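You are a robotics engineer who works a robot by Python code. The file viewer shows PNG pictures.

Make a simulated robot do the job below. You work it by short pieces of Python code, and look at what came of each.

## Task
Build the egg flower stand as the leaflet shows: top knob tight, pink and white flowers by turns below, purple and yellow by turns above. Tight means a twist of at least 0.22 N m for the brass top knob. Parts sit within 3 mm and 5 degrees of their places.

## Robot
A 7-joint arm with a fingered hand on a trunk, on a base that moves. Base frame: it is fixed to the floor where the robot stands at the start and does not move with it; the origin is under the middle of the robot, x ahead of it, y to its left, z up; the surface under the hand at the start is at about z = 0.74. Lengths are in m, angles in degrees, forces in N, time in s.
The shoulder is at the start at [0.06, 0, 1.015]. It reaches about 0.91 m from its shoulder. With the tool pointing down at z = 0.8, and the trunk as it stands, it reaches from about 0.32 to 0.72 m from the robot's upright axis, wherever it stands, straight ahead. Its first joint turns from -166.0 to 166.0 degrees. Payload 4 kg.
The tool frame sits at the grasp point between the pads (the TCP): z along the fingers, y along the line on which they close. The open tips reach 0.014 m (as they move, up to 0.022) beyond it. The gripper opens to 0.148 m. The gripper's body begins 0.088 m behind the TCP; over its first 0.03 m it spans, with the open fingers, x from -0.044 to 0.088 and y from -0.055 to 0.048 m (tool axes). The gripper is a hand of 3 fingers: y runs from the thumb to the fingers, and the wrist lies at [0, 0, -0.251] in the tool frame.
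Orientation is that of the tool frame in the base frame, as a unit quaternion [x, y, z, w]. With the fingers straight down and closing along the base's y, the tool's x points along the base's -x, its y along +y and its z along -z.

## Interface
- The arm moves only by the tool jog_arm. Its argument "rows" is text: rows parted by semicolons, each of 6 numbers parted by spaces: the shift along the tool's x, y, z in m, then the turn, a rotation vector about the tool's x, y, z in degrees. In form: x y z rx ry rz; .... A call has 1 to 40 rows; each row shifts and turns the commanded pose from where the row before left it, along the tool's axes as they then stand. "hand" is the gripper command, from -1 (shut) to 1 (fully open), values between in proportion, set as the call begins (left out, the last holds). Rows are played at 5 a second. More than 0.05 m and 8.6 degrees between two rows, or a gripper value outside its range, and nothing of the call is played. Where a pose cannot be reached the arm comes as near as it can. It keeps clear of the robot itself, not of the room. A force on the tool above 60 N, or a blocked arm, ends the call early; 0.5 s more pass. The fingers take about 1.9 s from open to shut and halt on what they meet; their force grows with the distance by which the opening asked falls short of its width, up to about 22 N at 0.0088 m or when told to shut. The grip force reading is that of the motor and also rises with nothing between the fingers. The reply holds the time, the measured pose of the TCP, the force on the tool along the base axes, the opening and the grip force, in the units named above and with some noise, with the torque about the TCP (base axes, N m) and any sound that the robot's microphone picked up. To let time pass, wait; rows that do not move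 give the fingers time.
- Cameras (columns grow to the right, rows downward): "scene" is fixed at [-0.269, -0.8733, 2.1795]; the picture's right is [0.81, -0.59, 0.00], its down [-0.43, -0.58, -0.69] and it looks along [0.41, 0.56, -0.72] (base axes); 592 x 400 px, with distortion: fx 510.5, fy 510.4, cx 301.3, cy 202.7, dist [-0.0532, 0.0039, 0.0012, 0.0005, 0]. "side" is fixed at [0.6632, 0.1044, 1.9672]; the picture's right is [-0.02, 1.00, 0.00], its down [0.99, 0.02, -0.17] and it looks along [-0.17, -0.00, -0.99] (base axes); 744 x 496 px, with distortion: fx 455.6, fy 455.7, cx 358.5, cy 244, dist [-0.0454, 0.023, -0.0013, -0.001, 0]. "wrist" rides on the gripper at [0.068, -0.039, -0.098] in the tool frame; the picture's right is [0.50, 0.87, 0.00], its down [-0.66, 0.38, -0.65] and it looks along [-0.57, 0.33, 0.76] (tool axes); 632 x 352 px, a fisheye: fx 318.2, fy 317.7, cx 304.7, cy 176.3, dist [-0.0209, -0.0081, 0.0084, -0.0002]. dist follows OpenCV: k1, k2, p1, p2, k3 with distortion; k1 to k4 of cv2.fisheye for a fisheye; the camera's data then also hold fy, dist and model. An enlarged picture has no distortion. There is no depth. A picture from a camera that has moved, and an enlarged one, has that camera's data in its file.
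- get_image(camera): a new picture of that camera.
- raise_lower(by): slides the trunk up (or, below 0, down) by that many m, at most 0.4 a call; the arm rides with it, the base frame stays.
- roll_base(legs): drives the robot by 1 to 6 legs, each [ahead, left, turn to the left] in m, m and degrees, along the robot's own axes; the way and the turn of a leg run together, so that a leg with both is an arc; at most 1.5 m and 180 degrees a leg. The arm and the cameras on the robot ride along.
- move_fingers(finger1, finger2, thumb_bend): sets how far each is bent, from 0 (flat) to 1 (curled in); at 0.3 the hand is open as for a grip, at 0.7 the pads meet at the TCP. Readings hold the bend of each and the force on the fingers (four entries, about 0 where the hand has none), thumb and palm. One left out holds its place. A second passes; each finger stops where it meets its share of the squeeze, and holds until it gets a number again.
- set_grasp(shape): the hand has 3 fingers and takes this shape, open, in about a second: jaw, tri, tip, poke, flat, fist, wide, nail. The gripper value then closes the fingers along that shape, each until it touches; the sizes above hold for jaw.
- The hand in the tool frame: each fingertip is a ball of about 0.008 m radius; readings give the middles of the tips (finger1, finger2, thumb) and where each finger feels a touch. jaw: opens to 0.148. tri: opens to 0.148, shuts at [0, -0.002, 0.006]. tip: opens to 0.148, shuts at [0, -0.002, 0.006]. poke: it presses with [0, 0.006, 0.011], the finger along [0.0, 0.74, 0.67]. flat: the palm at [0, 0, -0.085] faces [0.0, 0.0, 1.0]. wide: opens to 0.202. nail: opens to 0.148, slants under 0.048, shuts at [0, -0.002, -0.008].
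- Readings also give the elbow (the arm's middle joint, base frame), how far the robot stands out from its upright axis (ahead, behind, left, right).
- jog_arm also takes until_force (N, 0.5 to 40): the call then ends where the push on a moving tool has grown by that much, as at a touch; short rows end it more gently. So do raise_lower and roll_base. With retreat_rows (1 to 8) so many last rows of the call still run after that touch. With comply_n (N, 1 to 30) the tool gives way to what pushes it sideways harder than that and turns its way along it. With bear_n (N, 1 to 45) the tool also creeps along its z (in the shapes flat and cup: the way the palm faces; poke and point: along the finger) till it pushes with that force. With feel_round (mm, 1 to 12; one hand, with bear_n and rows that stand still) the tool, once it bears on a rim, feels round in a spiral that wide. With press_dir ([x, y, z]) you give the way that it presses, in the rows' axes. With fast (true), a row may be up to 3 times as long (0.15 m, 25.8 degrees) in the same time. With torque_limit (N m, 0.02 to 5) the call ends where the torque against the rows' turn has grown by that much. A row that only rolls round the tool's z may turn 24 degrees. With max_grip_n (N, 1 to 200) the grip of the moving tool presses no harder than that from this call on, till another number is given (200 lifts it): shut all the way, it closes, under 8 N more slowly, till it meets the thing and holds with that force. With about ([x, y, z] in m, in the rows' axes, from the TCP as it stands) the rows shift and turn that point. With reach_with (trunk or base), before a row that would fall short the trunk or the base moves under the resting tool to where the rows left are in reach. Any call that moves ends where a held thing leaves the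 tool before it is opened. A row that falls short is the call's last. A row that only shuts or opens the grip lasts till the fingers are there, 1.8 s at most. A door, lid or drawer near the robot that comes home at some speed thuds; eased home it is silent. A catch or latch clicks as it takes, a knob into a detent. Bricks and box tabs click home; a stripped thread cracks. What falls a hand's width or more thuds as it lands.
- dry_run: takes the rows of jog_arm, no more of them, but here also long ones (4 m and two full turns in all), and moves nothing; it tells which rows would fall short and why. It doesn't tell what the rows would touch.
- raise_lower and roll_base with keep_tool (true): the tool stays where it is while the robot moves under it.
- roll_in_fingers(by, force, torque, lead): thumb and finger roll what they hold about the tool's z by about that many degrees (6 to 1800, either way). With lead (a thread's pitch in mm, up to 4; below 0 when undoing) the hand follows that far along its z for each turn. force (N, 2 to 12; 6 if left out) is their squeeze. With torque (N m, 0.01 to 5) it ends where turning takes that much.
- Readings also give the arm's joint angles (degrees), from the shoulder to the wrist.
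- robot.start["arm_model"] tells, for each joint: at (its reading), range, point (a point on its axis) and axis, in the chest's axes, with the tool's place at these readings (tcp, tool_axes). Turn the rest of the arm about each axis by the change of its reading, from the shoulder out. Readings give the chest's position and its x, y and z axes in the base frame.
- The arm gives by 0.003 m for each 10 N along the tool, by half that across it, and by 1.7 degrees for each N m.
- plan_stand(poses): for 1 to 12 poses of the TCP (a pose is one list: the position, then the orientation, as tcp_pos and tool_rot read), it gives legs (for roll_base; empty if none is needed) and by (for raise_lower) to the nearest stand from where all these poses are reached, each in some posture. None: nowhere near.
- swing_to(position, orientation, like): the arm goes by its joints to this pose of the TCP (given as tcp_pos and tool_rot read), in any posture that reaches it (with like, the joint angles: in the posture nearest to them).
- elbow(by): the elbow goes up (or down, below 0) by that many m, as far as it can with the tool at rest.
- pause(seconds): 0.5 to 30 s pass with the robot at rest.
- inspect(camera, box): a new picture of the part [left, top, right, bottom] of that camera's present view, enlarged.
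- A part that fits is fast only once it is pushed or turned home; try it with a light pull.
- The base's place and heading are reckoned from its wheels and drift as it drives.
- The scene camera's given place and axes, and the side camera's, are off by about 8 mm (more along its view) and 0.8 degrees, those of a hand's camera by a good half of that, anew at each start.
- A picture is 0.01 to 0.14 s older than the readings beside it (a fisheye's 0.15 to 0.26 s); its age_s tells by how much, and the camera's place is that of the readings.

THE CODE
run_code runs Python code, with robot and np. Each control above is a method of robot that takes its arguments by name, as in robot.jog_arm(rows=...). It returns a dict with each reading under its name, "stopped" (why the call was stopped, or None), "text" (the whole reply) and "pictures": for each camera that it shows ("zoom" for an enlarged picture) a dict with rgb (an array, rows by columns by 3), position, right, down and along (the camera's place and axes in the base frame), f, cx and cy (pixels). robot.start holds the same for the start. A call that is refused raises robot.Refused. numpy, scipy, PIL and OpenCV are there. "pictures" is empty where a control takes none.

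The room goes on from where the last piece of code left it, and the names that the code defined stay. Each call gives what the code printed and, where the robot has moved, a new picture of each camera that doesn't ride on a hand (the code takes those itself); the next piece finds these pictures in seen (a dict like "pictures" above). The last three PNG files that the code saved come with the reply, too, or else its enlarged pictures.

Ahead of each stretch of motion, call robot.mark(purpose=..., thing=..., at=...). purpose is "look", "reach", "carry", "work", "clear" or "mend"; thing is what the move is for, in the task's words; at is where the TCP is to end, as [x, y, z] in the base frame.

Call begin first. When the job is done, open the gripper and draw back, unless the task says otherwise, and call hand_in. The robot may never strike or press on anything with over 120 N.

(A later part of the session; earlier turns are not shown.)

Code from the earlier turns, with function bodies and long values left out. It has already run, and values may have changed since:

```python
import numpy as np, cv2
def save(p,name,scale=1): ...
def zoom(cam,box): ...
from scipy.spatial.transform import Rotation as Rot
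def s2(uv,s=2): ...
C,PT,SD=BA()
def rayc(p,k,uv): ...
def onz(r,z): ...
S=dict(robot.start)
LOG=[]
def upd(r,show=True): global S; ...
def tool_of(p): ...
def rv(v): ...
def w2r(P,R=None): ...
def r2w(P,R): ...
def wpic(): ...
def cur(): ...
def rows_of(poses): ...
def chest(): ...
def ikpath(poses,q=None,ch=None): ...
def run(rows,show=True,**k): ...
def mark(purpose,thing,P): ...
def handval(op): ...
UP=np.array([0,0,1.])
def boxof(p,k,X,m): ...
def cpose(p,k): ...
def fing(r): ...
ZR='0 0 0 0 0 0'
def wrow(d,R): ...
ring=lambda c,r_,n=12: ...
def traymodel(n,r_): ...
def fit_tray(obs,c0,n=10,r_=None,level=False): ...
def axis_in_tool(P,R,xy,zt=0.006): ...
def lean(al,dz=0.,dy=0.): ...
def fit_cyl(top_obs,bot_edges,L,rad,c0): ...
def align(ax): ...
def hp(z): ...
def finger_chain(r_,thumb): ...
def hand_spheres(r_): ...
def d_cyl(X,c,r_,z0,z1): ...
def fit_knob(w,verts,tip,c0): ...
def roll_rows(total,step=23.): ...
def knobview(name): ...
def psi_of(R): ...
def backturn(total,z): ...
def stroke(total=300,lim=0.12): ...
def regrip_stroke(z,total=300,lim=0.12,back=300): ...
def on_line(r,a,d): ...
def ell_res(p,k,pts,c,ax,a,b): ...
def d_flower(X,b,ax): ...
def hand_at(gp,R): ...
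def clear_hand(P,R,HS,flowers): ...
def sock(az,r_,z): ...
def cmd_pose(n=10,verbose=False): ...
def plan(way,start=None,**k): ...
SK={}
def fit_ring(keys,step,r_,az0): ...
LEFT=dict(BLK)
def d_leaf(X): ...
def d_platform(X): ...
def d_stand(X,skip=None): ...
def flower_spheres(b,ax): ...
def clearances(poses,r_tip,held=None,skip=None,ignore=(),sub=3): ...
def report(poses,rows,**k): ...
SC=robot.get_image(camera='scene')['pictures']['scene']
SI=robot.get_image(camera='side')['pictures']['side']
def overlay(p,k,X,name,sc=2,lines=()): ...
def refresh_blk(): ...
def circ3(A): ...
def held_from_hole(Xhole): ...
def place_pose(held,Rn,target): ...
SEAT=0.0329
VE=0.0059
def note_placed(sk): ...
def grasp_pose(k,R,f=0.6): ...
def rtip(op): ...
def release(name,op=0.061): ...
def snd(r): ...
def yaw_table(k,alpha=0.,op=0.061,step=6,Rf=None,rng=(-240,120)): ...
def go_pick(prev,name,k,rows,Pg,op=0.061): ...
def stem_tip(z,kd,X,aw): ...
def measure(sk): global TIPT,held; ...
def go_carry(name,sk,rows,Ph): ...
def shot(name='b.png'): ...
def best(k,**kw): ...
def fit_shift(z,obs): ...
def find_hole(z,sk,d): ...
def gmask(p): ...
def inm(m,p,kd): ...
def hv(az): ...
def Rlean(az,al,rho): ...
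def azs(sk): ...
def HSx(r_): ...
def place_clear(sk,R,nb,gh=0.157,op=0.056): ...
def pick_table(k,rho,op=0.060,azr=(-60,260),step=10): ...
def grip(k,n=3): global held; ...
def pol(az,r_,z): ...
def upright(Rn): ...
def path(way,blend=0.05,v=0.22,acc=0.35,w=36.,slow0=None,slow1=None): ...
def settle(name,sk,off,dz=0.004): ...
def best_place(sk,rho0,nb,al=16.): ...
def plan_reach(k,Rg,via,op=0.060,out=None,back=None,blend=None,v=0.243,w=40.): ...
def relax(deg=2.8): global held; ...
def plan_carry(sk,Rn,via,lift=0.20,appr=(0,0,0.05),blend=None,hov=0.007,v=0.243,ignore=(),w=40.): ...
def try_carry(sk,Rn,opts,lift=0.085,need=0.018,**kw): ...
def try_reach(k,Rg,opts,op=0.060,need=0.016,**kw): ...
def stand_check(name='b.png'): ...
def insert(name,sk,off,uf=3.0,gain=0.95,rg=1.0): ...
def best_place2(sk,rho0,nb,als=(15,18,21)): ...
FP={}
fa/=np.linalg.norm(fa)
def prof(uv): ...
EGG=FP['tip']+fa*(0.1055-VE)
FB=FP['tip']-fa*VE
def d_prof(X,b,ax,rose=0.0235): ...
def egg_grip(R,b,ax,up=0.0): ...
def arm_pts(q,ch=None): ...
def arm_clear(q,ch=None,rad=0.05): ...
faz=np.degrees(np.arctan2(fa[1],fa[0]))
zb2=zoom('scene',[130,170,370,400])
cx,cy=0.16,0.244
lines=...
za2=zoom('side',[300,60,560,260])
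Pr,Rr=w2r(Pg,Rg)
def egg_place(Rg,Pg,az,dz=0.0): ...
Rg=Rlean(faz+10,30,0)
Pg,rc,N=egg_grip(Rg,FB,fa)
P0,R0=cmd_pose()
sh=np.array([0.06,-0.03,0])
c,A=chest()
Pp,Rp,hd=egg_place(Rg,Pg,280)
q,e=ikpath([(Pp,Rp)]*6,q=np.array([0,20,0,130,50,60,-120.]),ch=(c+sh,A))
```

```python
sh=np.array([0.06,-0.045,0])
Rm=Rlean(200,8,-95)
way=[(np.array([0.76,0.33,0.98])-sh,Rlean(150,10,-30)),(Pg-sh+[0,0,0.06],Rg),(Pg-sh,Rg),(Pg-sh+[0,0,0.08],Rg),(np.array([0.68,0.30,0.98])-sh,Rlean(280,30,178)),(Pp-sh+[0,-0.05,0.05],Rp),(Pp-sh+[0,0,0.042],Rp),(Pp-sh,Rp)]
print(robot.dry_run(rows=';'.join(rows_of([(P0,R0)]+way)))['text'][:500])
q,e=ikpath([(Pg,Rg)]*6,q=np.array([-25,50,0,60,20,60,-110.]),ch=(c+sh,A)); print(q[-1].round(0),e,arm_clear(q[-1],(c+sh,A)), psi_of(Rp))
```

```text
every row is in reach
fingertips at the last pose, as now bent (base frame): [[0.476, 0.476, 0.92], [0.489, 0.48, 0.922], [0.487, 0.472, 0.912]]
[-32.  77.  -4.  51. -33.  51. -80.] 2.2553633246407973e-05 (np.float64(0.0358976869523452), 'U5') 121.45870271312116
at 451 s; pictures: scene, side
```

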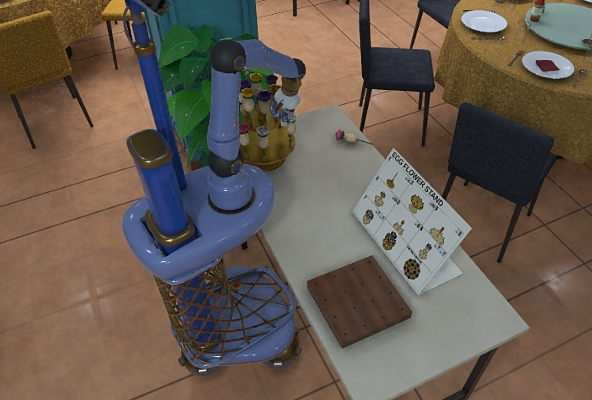

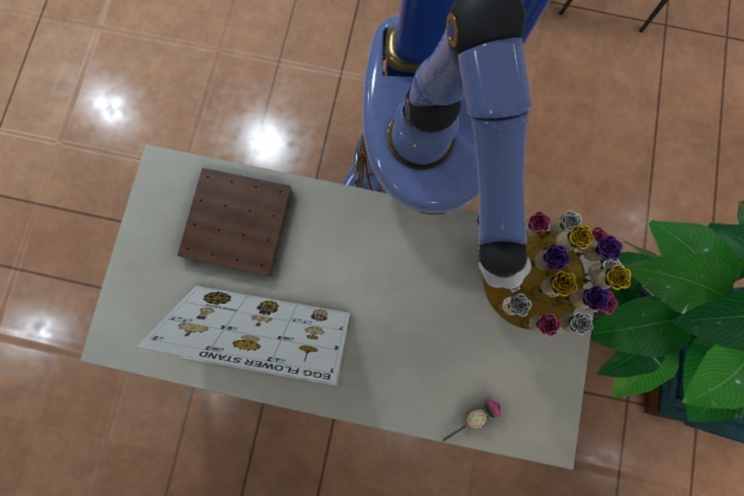

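```python
mark('mend','pink flower',P0+sh)
r=upd(robot.roll_base(legs=[[0.06,-0.045,0]])); print(r['robot x, y, heading'],snd(r))
P0,R0=cmd_pose(); print(P0,cur()[0])
nG=(-Rg[:,2]+UP*0.5); nG/=np.linalg.norm(nG); OPE=0.0435+(rc+0.007-0.0283)/0.545; print('open',OPE)
way=[(np.array([0.76,0.35,0.98]),Rlean(150,12,-25)),(Pg+nG*0.11,Rg),(Pg+nG*0.04,Rg)]
poses,rows=plan(way,start=(P0,R0),blend=[0.1,0.04],v=0.2)
ok=report(poses,rows,r_tip=rtip(OPE)); q,e=ikpath(poses); print([ (round(float(a)*1000),b) for a,b in (arm_clear(x) for x in q[::2])])
print(np.round([p[0] for p in poses],3)[::2])
print(clearances([(Pg+nG*0.04,Rg),(Pg,Rg)],rtip(OPE),sub=10))
```

```text
t 452.1 stop None tcp [0.6032, 0.3595, 1.0384] [0.054, 0.985, 0.166, -0.006] F [0.1, 0.3, -0.5] T [-0.02, 0.02, 0.01] open 0.0 grip 8.4 q [-10.9, 3.8, 3.4, 124.9, 24.5, 48.9, -85.4]
[0.2177, 0.1976, -0.3] []
[0.60425714 0.36312887 1.03762797] [0.60335452 0.36367231 1.03875594]
open 0.06056422018348624
{'lying': (11.6, 16, 'hand')}
16 rows; every row is in reach
[(220, 'U5'), (212, 'U5'), (195, 'U5'), (176, 'U5'), (148, 'U5'), (108, 'U5'), (60, 'U5'), (37, 'U5'), (35, 'U5')]
[[0.604 0.363 1.038]
 [0.621 0.362 1.031]
 [0.663 0.358 1.016]
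 [0.708 0.357 0.997]
 [0.758 0.366 0.97 ]
 [0.813 0.395 0.926]
 [0.859 0.433 0.876]
 [0.881 0.431 0.823]
 [0.885 0.426 0.804]]
{'lying': (np.float64(4.4), 1, 'hand')}
at 452 s; pictures: scene, side
```

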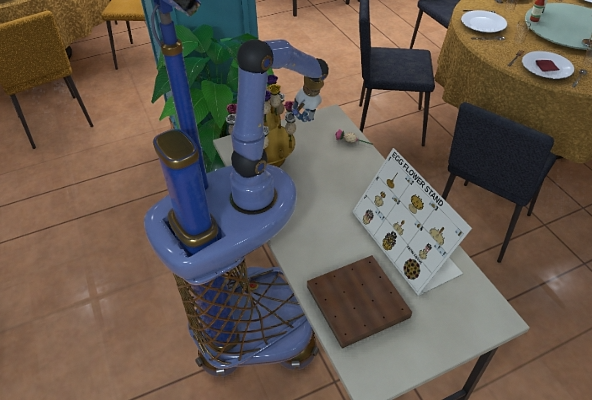

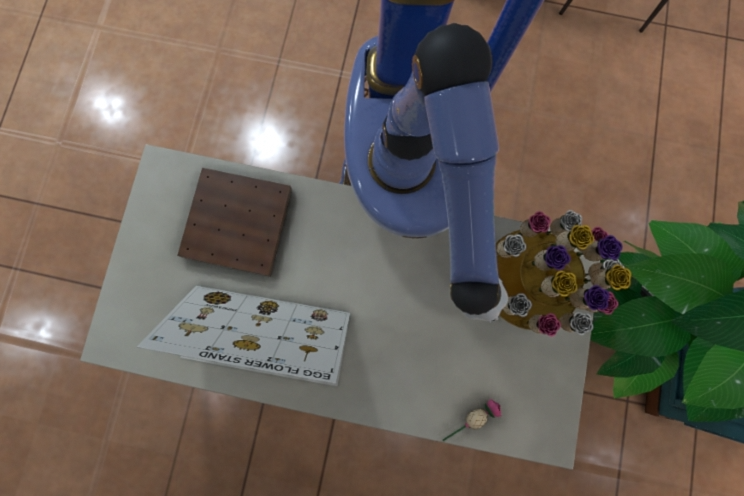

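```python
way=[(np.array([0.76,0.34,0.98]),Rlean(150,12,-25)),(Pg+nG*0.13+[0.005,-0.012,0],Rg),(Pg+nG*0.075,Rg)]
poses,rows=plan(way,start=(P0,R0),blend=[0.1,0.04],v=0.18,slow1=(0.08,0.1))
ok=report(poses,rows,r_tip=rtip(OPE))
if ok:
    mark('mend','pink flower',Pg); r=run(rows+[ZR]*2,hand=handval(0.062)); print(r['elbow'],snd(r),arm_clear(np.array(r['joint angles'])))
    W=wpic(); save(W,'w.png',2); print(cur()[0],cmd_pose()[0])
    X=np.array([FP['tip'],FB+fa*0.175]); z1=zoom('wrist',boxof(W,'wrist',X,35)); print(overlay(z1,'wrist',[FP['tip'],FP['c1'],FP['c2'],EGG],'a.png').round(0))
```

```text
{}
17 rows; every row is in reach
t 455.9 stop None tcp [0.878, 0.4311, 0.8374] [-0.347, 0.902, -0.24, 0.096] F [-0.6, -0.8, -0.3] T [-0.02, -0.02, -0.05] open 0.0616 grip 0.1 q [-35.7, 67.4, -6.1, 58.1, -30.2, 53.5, -80.9]
[0.5469, 0.3788, 1.2104] ['mean force: [0.05, 0.03, 0.25]'] (np.float64(0.03874368062727228), 'U5')
[0.87807245 0.4348871  0.83943731] [0.87729222 0.43487704 0.83734819]
[[190.  65.]
 [519. 462.]
 [808. 810.]
 [656. 627.]]
at 456 s; pictures: scene, side, w.png, a.png
```

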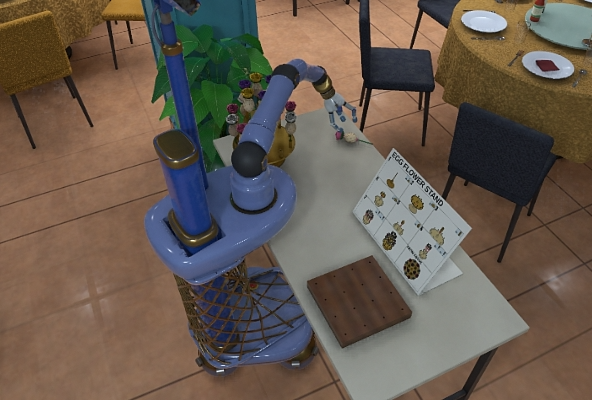

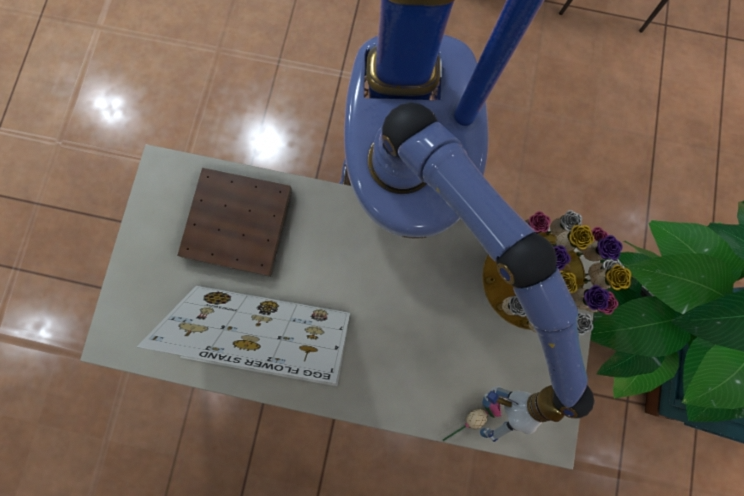

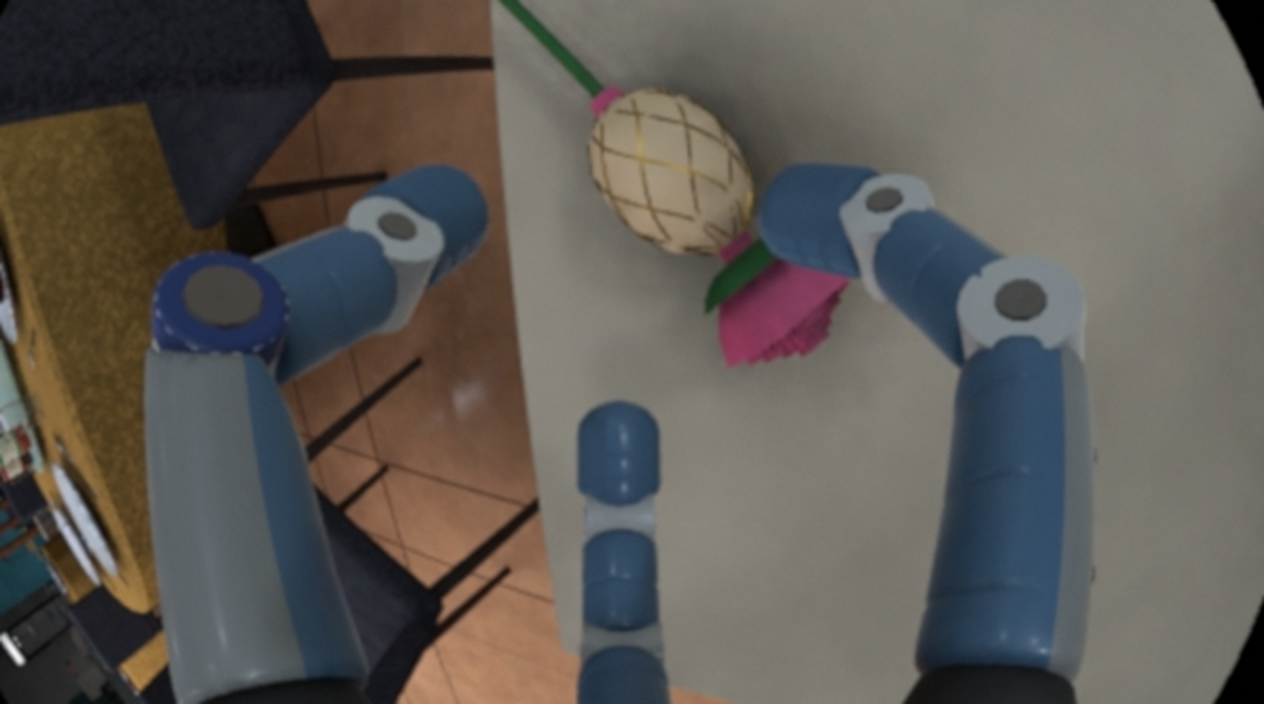

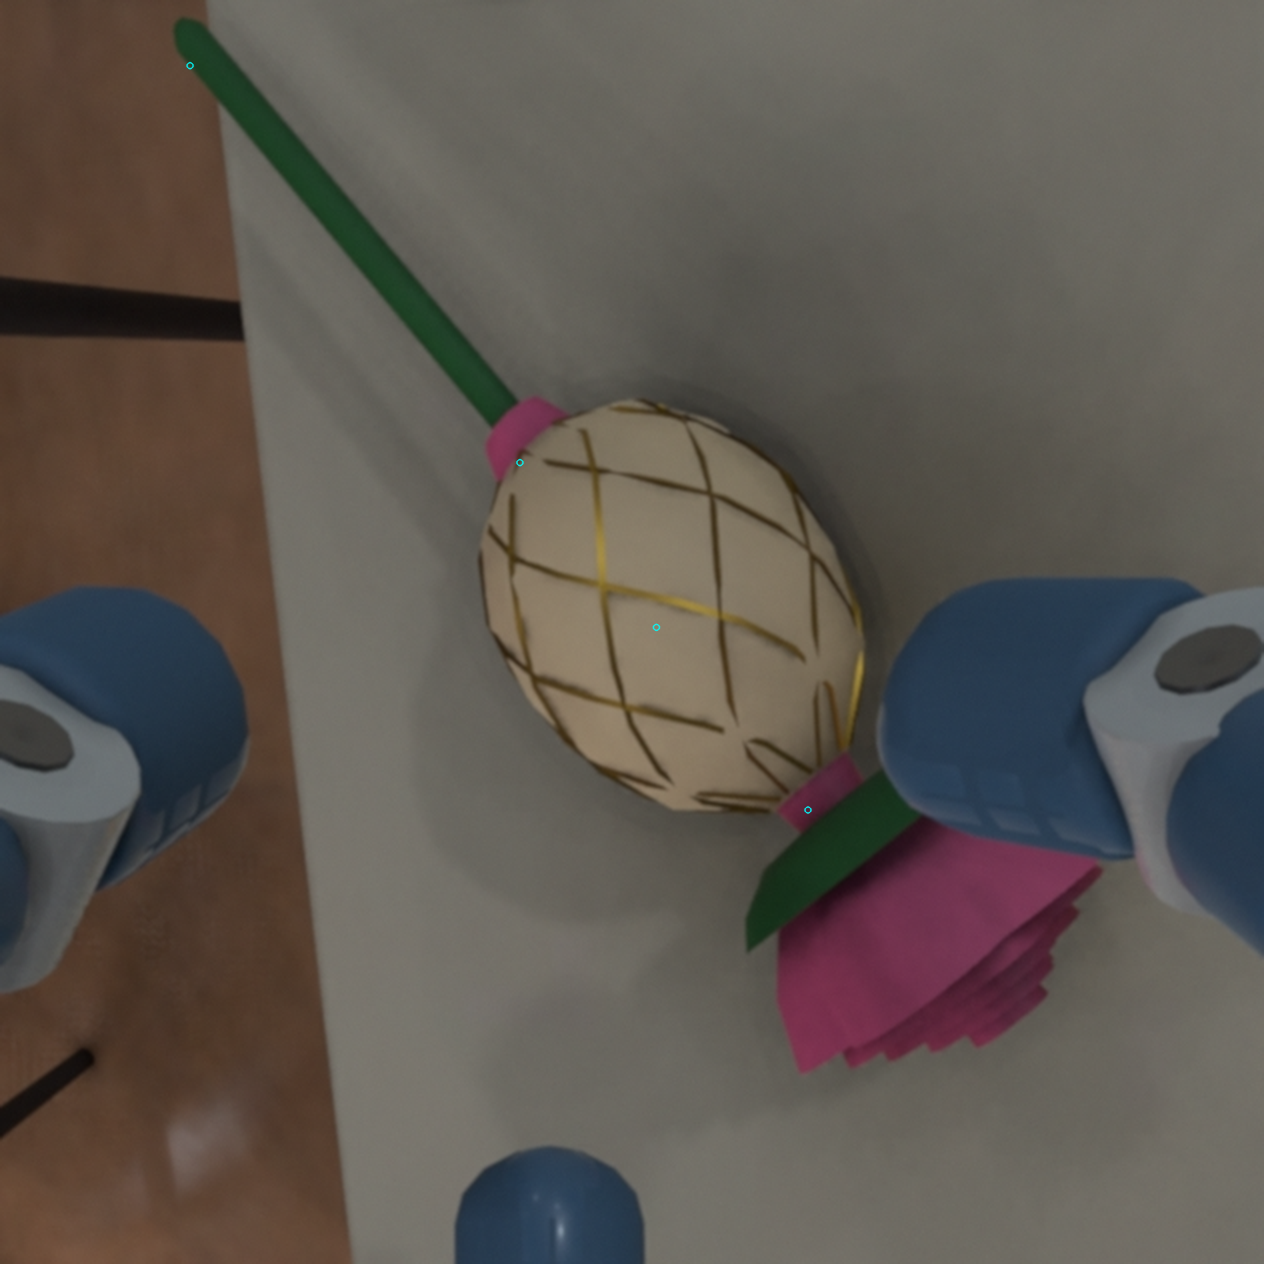

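```python
PT['ftip']=FP['tip'];PT['fc1']=FP['c1'];PT['fc2']=FP['c2']
def fit_shift(z,obs,wp=0.03):
    A=[];B=[]
    for n,uv in obs.items():
        o,d=rayc(z,'wrist',s2(uv)); Mx=np.eye(3)-np.outer(d,d); A.append(Mx); B.append(Mx@(PT[n]-o))
    A=np.vstack(A+[np.eye(3)*wp]);B=np.concatenate(B+[np.zeros(3)]); x=np.linalg.lstsq(A,B,rcond=None)[0]; print('res mm',((A@x-B)*1000).round(1)[:-3]); return x
x=fit_shift(z1,{'ftip':(192,37),'fc1':(527,438),'fc2':(822,795)}); P,R=r2w(*tool_of(z1)); Pt=P+x; Pc,Rc=cmd_pose()
print('true-cam',(x*1000).round(1),'true-cmd',((Pt-Pc)*1000).round(1))
q=np.array(S['joint angles']); qq,e=ikpath([(Pc+(Pg-Pt)*t,Rc) for t in np.linspace(0,1,6)]); print(qq.round(0),[round(float(arm_clear(x_)[0])*1000) for x_ in qq])
# fingertips against the flower in the fixed cameras
tipsW=Pt+np.array(S['fingertips'])@R.T; t_=np.linspace(0,6.3,40)
def balls(p,kd,Xs,rad):
    o,_=cpose(p,kd); out=[]
    for X in Xs:
        d=(X-o)/np.linalg.norm(X-o); a=np.cross(d,[0.3,0.1,1]);a/=np.linalg.norm(a);b=np.cross(d,a); out.append(X+rad*(np.outer(np.cos(t_),a)+np.outer(np.sin(t_),b)))
    return out
X=np.r_[tipsW,[FP['tip'],FB+fa*0.175]]
zs=zoom('side',boxof(SI,'side',X,12)); overlay(zs,'side',[],'a.png',lines=balls(zs,'side',tipsW,0.008))
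zc=zoom('scene',boxof(SC,'scene',X,8)); overlay(zc,'scene',[],'b.png',lines=balls(zc,'scene',tipsW,0.008))
```

```text
res mm [ 0.   0.1 -0.   0.  -0.3  0.  -0.   0.1  0. ]
true-cam [ 2.8  2.2 -2. ] true-cmd [3.6 2.2 0.1]
[[-35.  67.  -6.  59. -31.  53. -81.]
 [-35.  69.  -5.  58. -31.  52. -80.]
 [-34.  71.  -5.  57. -32.  52. -80.]
 [-33.  73.  -5.  56. -33.  51. -79.]
 [-33.  74.  -5.  54. -33.  50. -79.]
 [-32.  77.  -4.  53. -34.  50. -79.]] [39, 38, 35, 35, 36, 37]
at 456 s; pictures: scene, side, a.png, b.png
```

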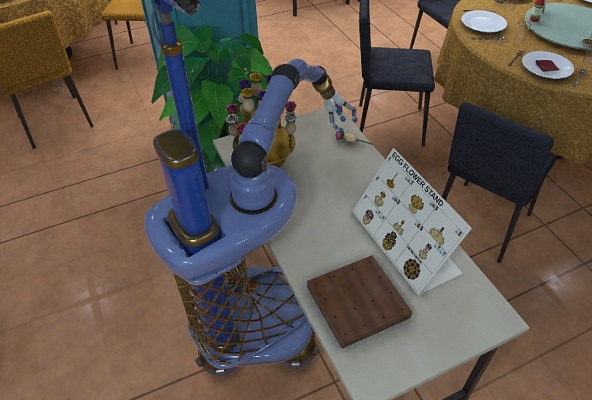

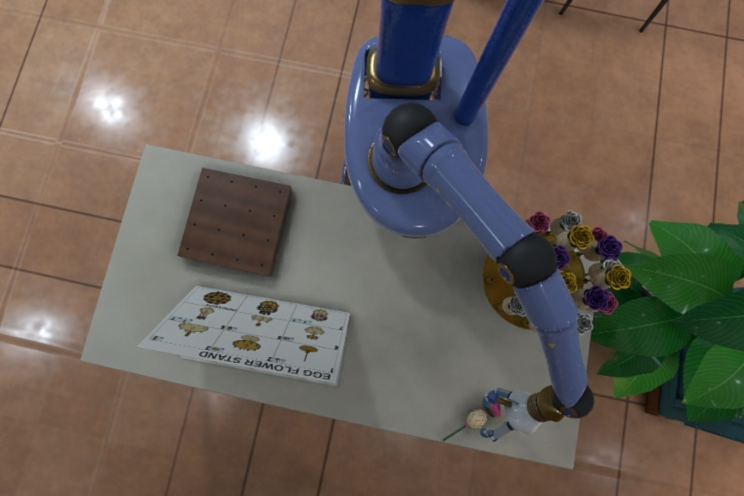

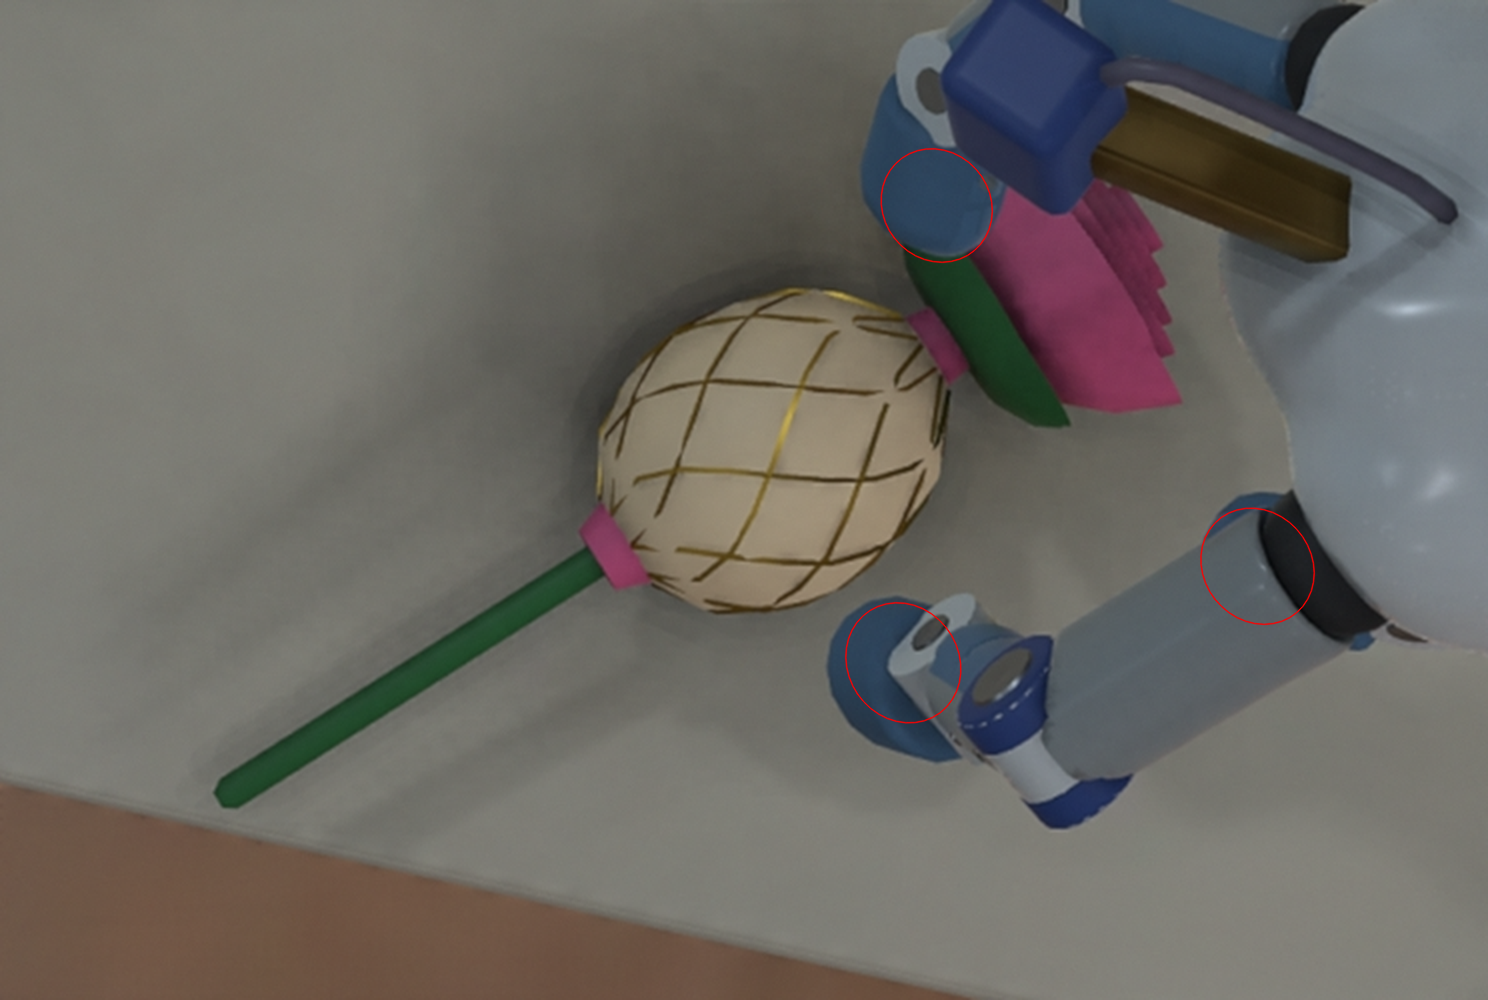

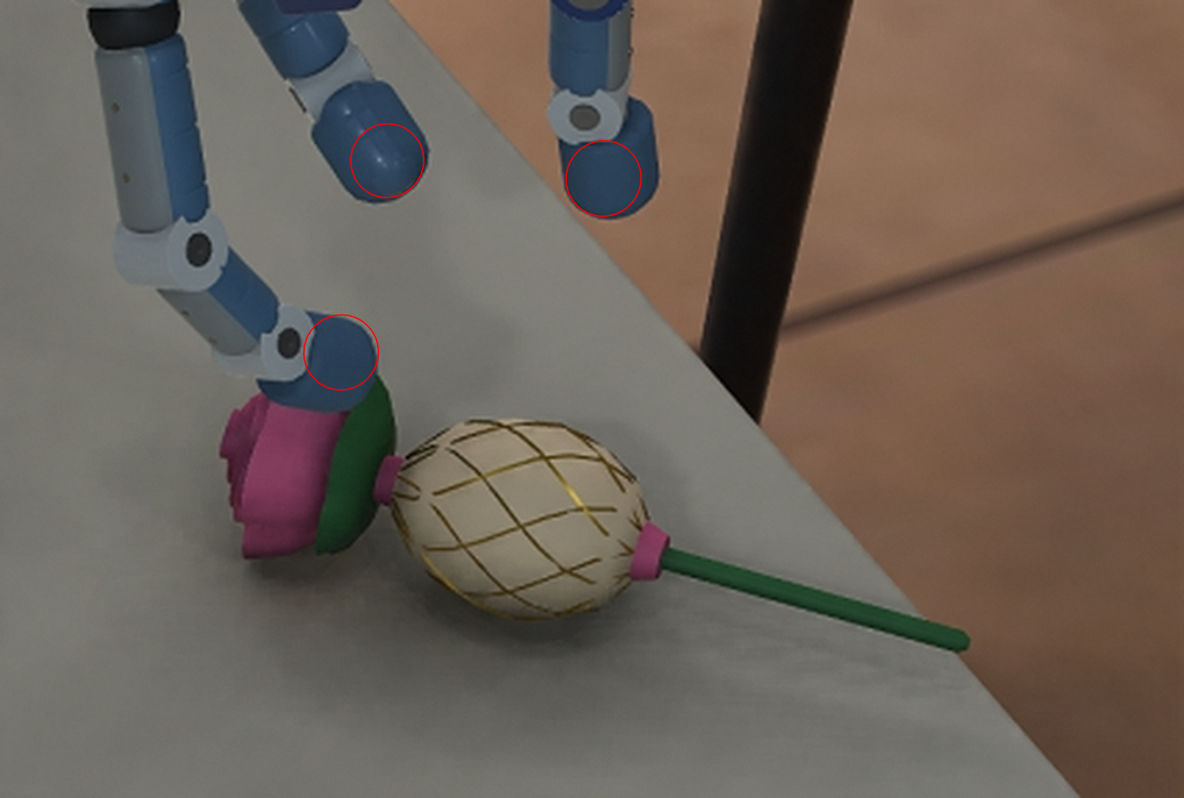

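```python
tgt=Pg+nG*0.024; poses,rows=plan([(Pc+(tgt-Pt),Rc)],start=(Pc,Rc),v=0.07,acc=0.2)
print(clearances([(Pt,Rc),(tgt,Rc)],0.0385,sub=10))
mark('mend','pink flower',Pg); r=run(rows+[ZR]*2); print(arm_clear(np.array(r['joint angles'])),r['finger forces'])
W=wpic(); X=np.array([FP['c1']-fa*0.03,FB+fa*0.175]); z1=zoom('wrist',boxof(W,'wrist',X,35)); print(overlay(z1,'wrist',[FP['c1']-x,FP['c2']-x,EGG-x],'a.png').round(0))
```

```text
{'lying': (np.float64(7.1), 1, 'hand')}
t 457.6 stop None tcp [0.885, 0.4137, 0.7874] [-0.347, 0.902, -0.24, 0.093] F [0.1, -0.1, 0.8] T [0.0, 0.02, -0.02] open 0.0616 grip 0.1 q [-34.0, 73.1, -6.5, 55.7, -30.9, 49.9, -80.2]
(np.float64(0.033487919586257395), 'U5') [0.1, 0.0, 0.0, 0.0, 0.0, 0.0]
[[425. 411.]
 [764. 822.]
 [586. 606.]]
at 458 s; pictures: scene, side, a.png
```

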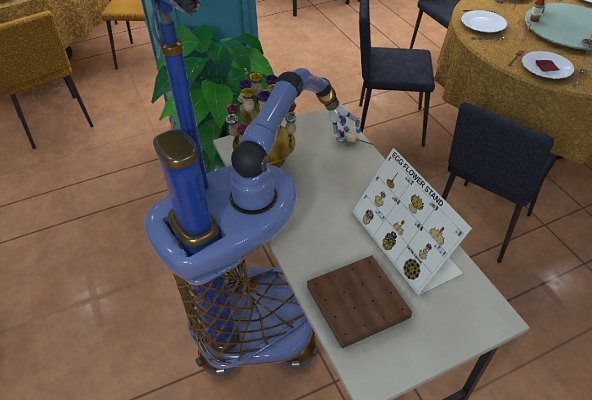

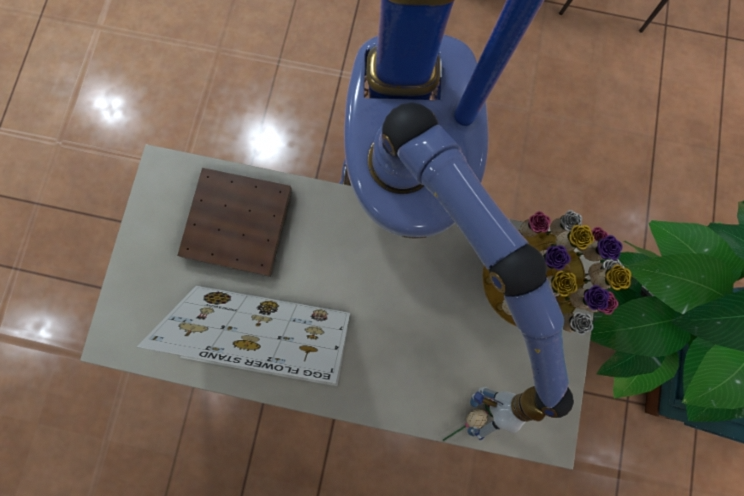

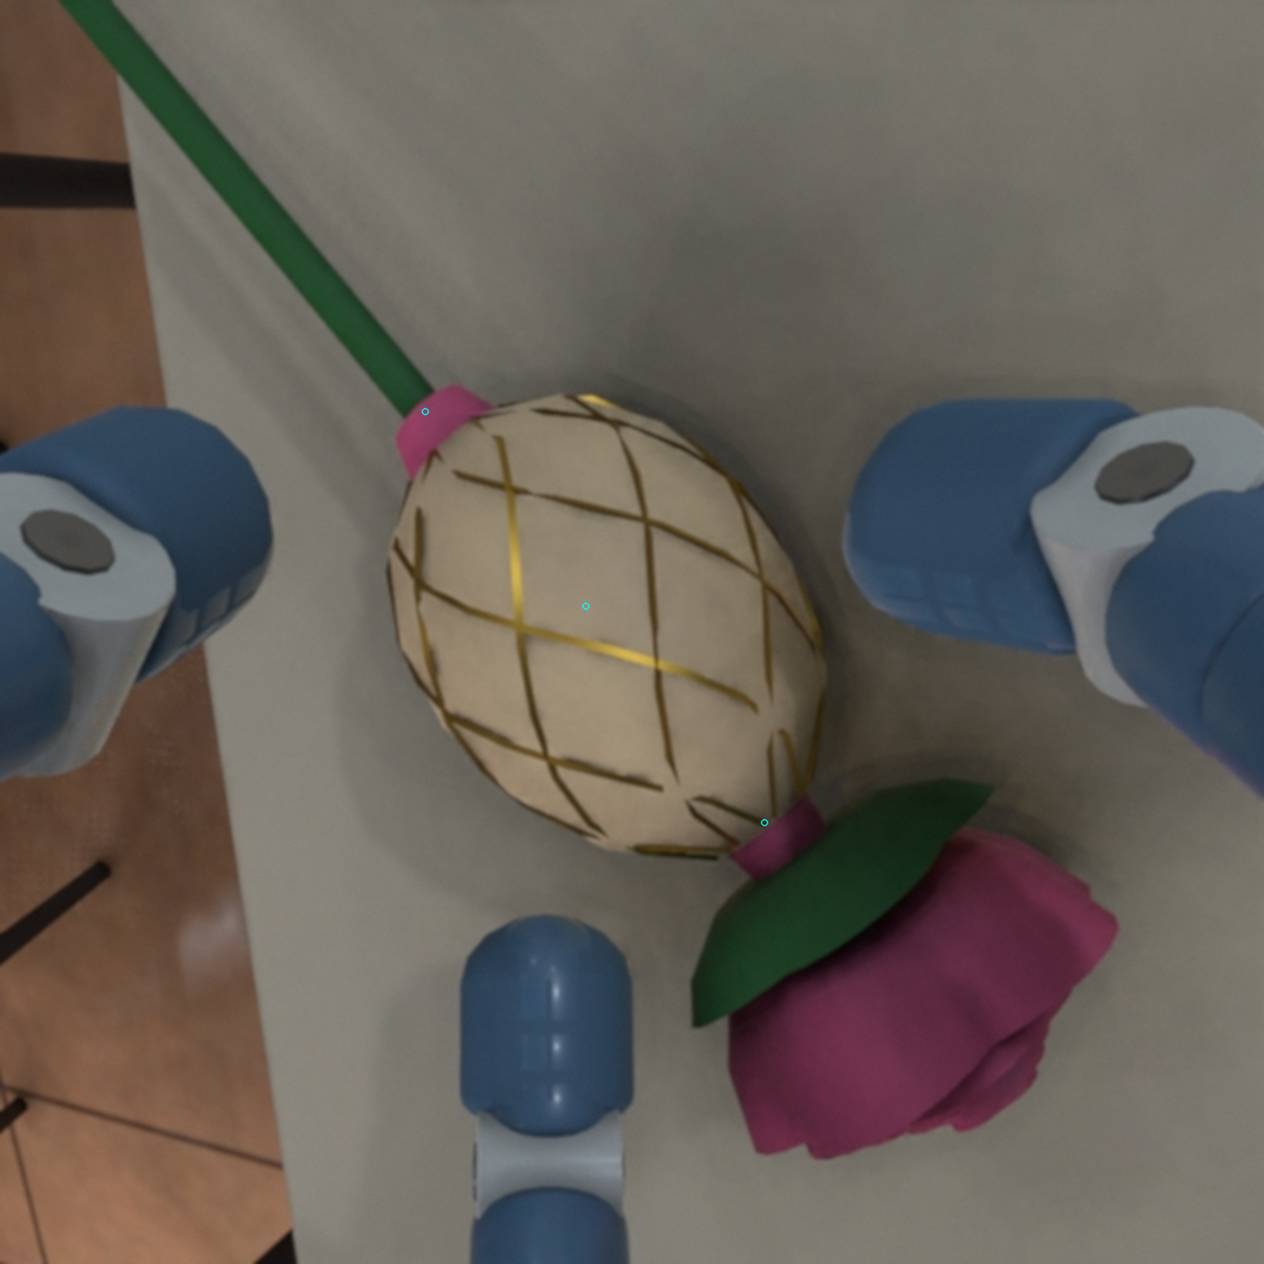

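```python
x=fit_shift(z1,{'fc1':(441,430),'fc2':(778,838)},wp=0.02); P,R=r2w(*tool_of(z1)); Pt=P+x; Pc,Rc=cmd_pose()
print('true-cam',(x*1000).round(1),'true-cmd',((Pt-Pc)*1000).round(1))
xt=(Pt-Pc)*0.7+0.3*np.array([0.0036,0.0022,0.0001]); d=Pg-(Pc+xt); print('move',(d*1000).round(1))
rows=[wrow(d/5,Rc)]*5
r=run(rows,until_force=2.5); print(r['finger forces'],snd(r))
r=run([ZR],show=False)
W=wpic(); X=np.array([FP['c1']-fa*0.03,FB+fa*0.175]); z1=zoom('wrist',boxof(W,'wrist',X,35)); print(overlay(z1,'wrist',[FP['c1']-x,FP['c2']-x,EGG-x],'a.png').round(0))
zc=zoom('scene',boxof(SC,'scene',np.array([FP['tip'],FB+fa*0.175,EGG+[0,0,0.06]]),8)); save(zc,'b.png',2)
```

```text
res mm [ 0.  0.  0. -0. -0. -0.]
true-cam [ 3.7 -0.2 -1. ] true-cmd [ 4.1  0.5 -0.5]
move [  5.2  -4.9 -22.1]
t 459.0 stop None tcp [0.8892, 0.4111, 0.7647] [-0.347, 0.902, -0.24, 0.093] F [-0.2, -0.5, 0.6] T [0.01, 0.02, -0.02] open 0.0616 grip 0.1 q [-33.4, 76.5, -6.5, 52.9, -31.1, 49.3, -80.1]
[0.1, 0.0, 0.1, 0.1, 0.0, 0.0] []
[[449. 401.]
 [796. 825.]
 [613. 602.]]
at 459 s; pictures: scene, side, a.png, b.png
```

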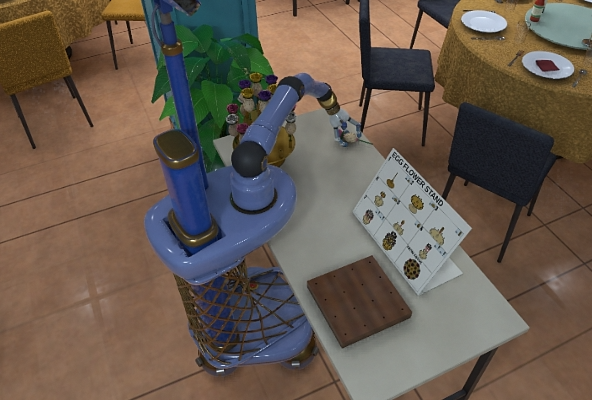

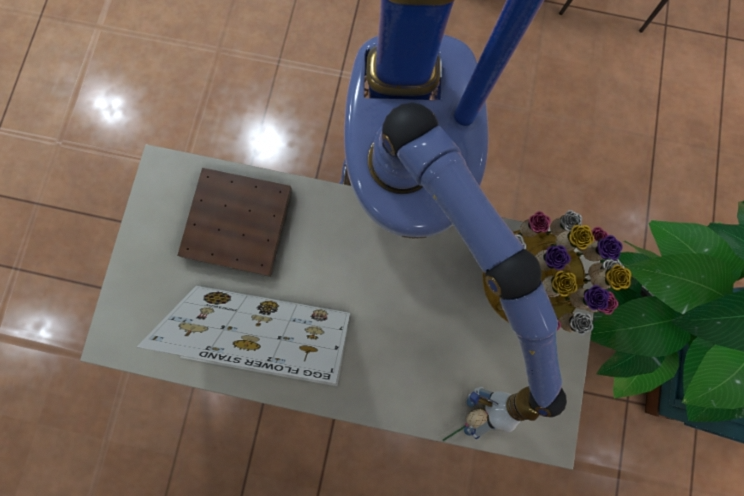

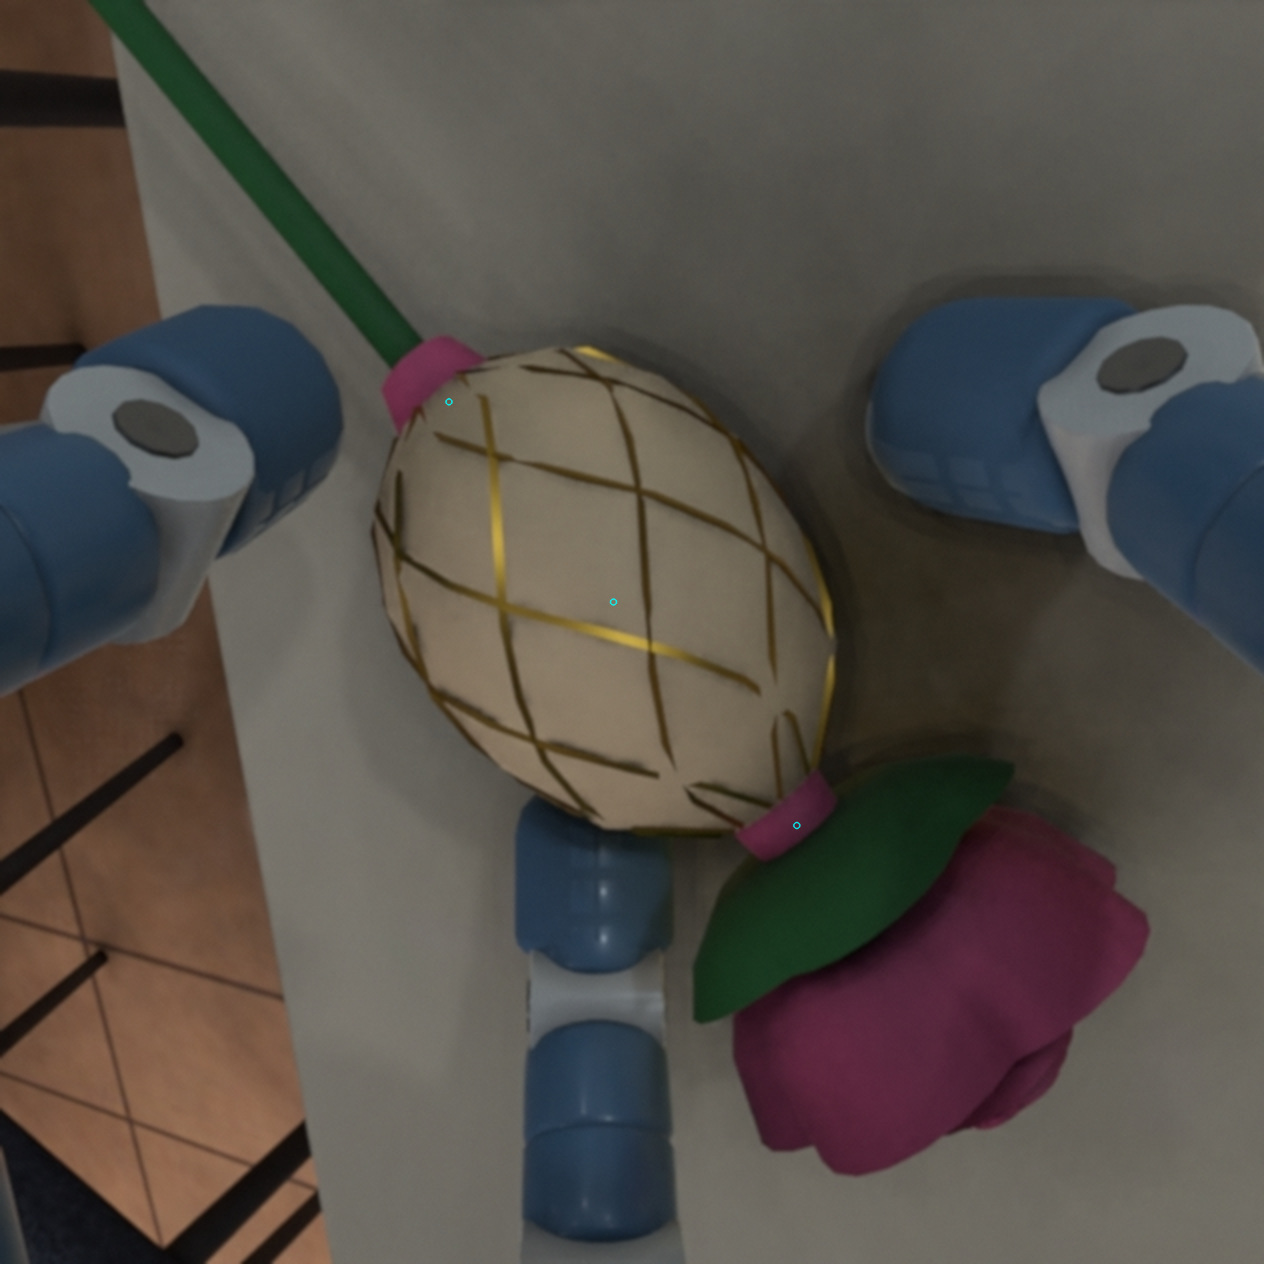

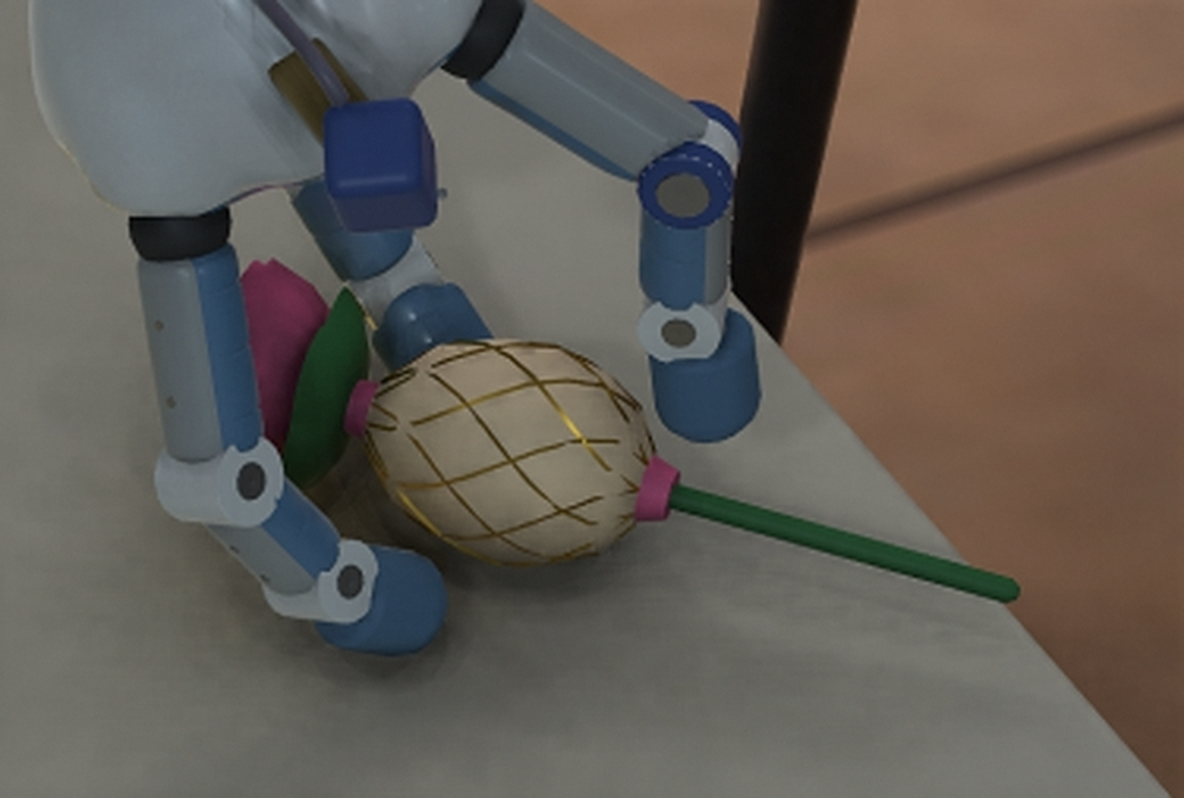

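```python
x=fit_shift(z1,{'fc1':(430,385),'fc2':(788,817)},wp=0.02); P,R=r2w(*tool_of(z1)); Pt=P+x; print('true-target mm',((Pt-Pg)*1000).round(1),'egg in tool',(R.T@(EGG-Pt)).round(4),'planned',(Rg.T@(EGG-Pg)).round(4))
tw=Pt+np.array(S['fingertips'])@R.T; print('gaps mm',((d_prof(tw,FB,fa)[0]-0.008)*1000).round(1),'heights',tw[:,2].round(4))
if np.abs(Pt-Pg).max()<0.0035:
    r=run([ZR]*4,hand=-1,max_grip_n=8); fing(r); print(snd(r))
    W=wpic(); z2=zoom('wrist',boxof(W,'wrist',X,35)); print(overlay(z2,'wrist',[FP['c1']-x,FP['c2']-x,EGG-x],'a.png').round(0))
    zc=zoom('scene',boxof(SC,'scene',np.array([FP['tip'],FB+fa*0.175,EGG+[0,0,0.06]]),8)); save(zc,'b.png',2)
```

```text
res mm [ 0.1  0.1  0.1 -0.1 -0.1 -0.1]
true-target mm [-1.3  0.6 -1.8] egg in tool [0.0001 0.0003 0.0051] planned [0.0007 0.0023 0.006 ]
gaps mm [8.8 8.3 5.4] heights [0.7496 0.7489 0.7785]
t 461.5 stop None tcp [0.8891, 0.4109, 0.7644] [-0.348, 0.901, -0.241, 0.093] F [-1.2, -0.1, -0.7] T [0.0, 0.01, 0.0] open 0.0432 grip 8.0 q [-33.4, 76.5, -6.6, 52.9, -31.1, 49.2, -80.0]
bend [0.61, 0.59, 0.58] forces [6.8, 6.8, 0.0, 0.0, 6.4, 0.1] tips [[0.0237, 0.0126, 0.0055], [-0.0253, 0.0137, 0.0054], [-0.0001, -0.0293, 0.0048]] {'touch': [[0.0169, 0.0117, 0.0041], [-0.0201, 0.0118, 0.0045], [-0.0016, -0.0245, 0.0054]]}
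['mean force: [0.01, 0.07, -0.1]']
[[431. 384.]
 [787. 818.]
 [600. 589.]]
at 462 s; pictures: scene, side, a.png, b.png
```

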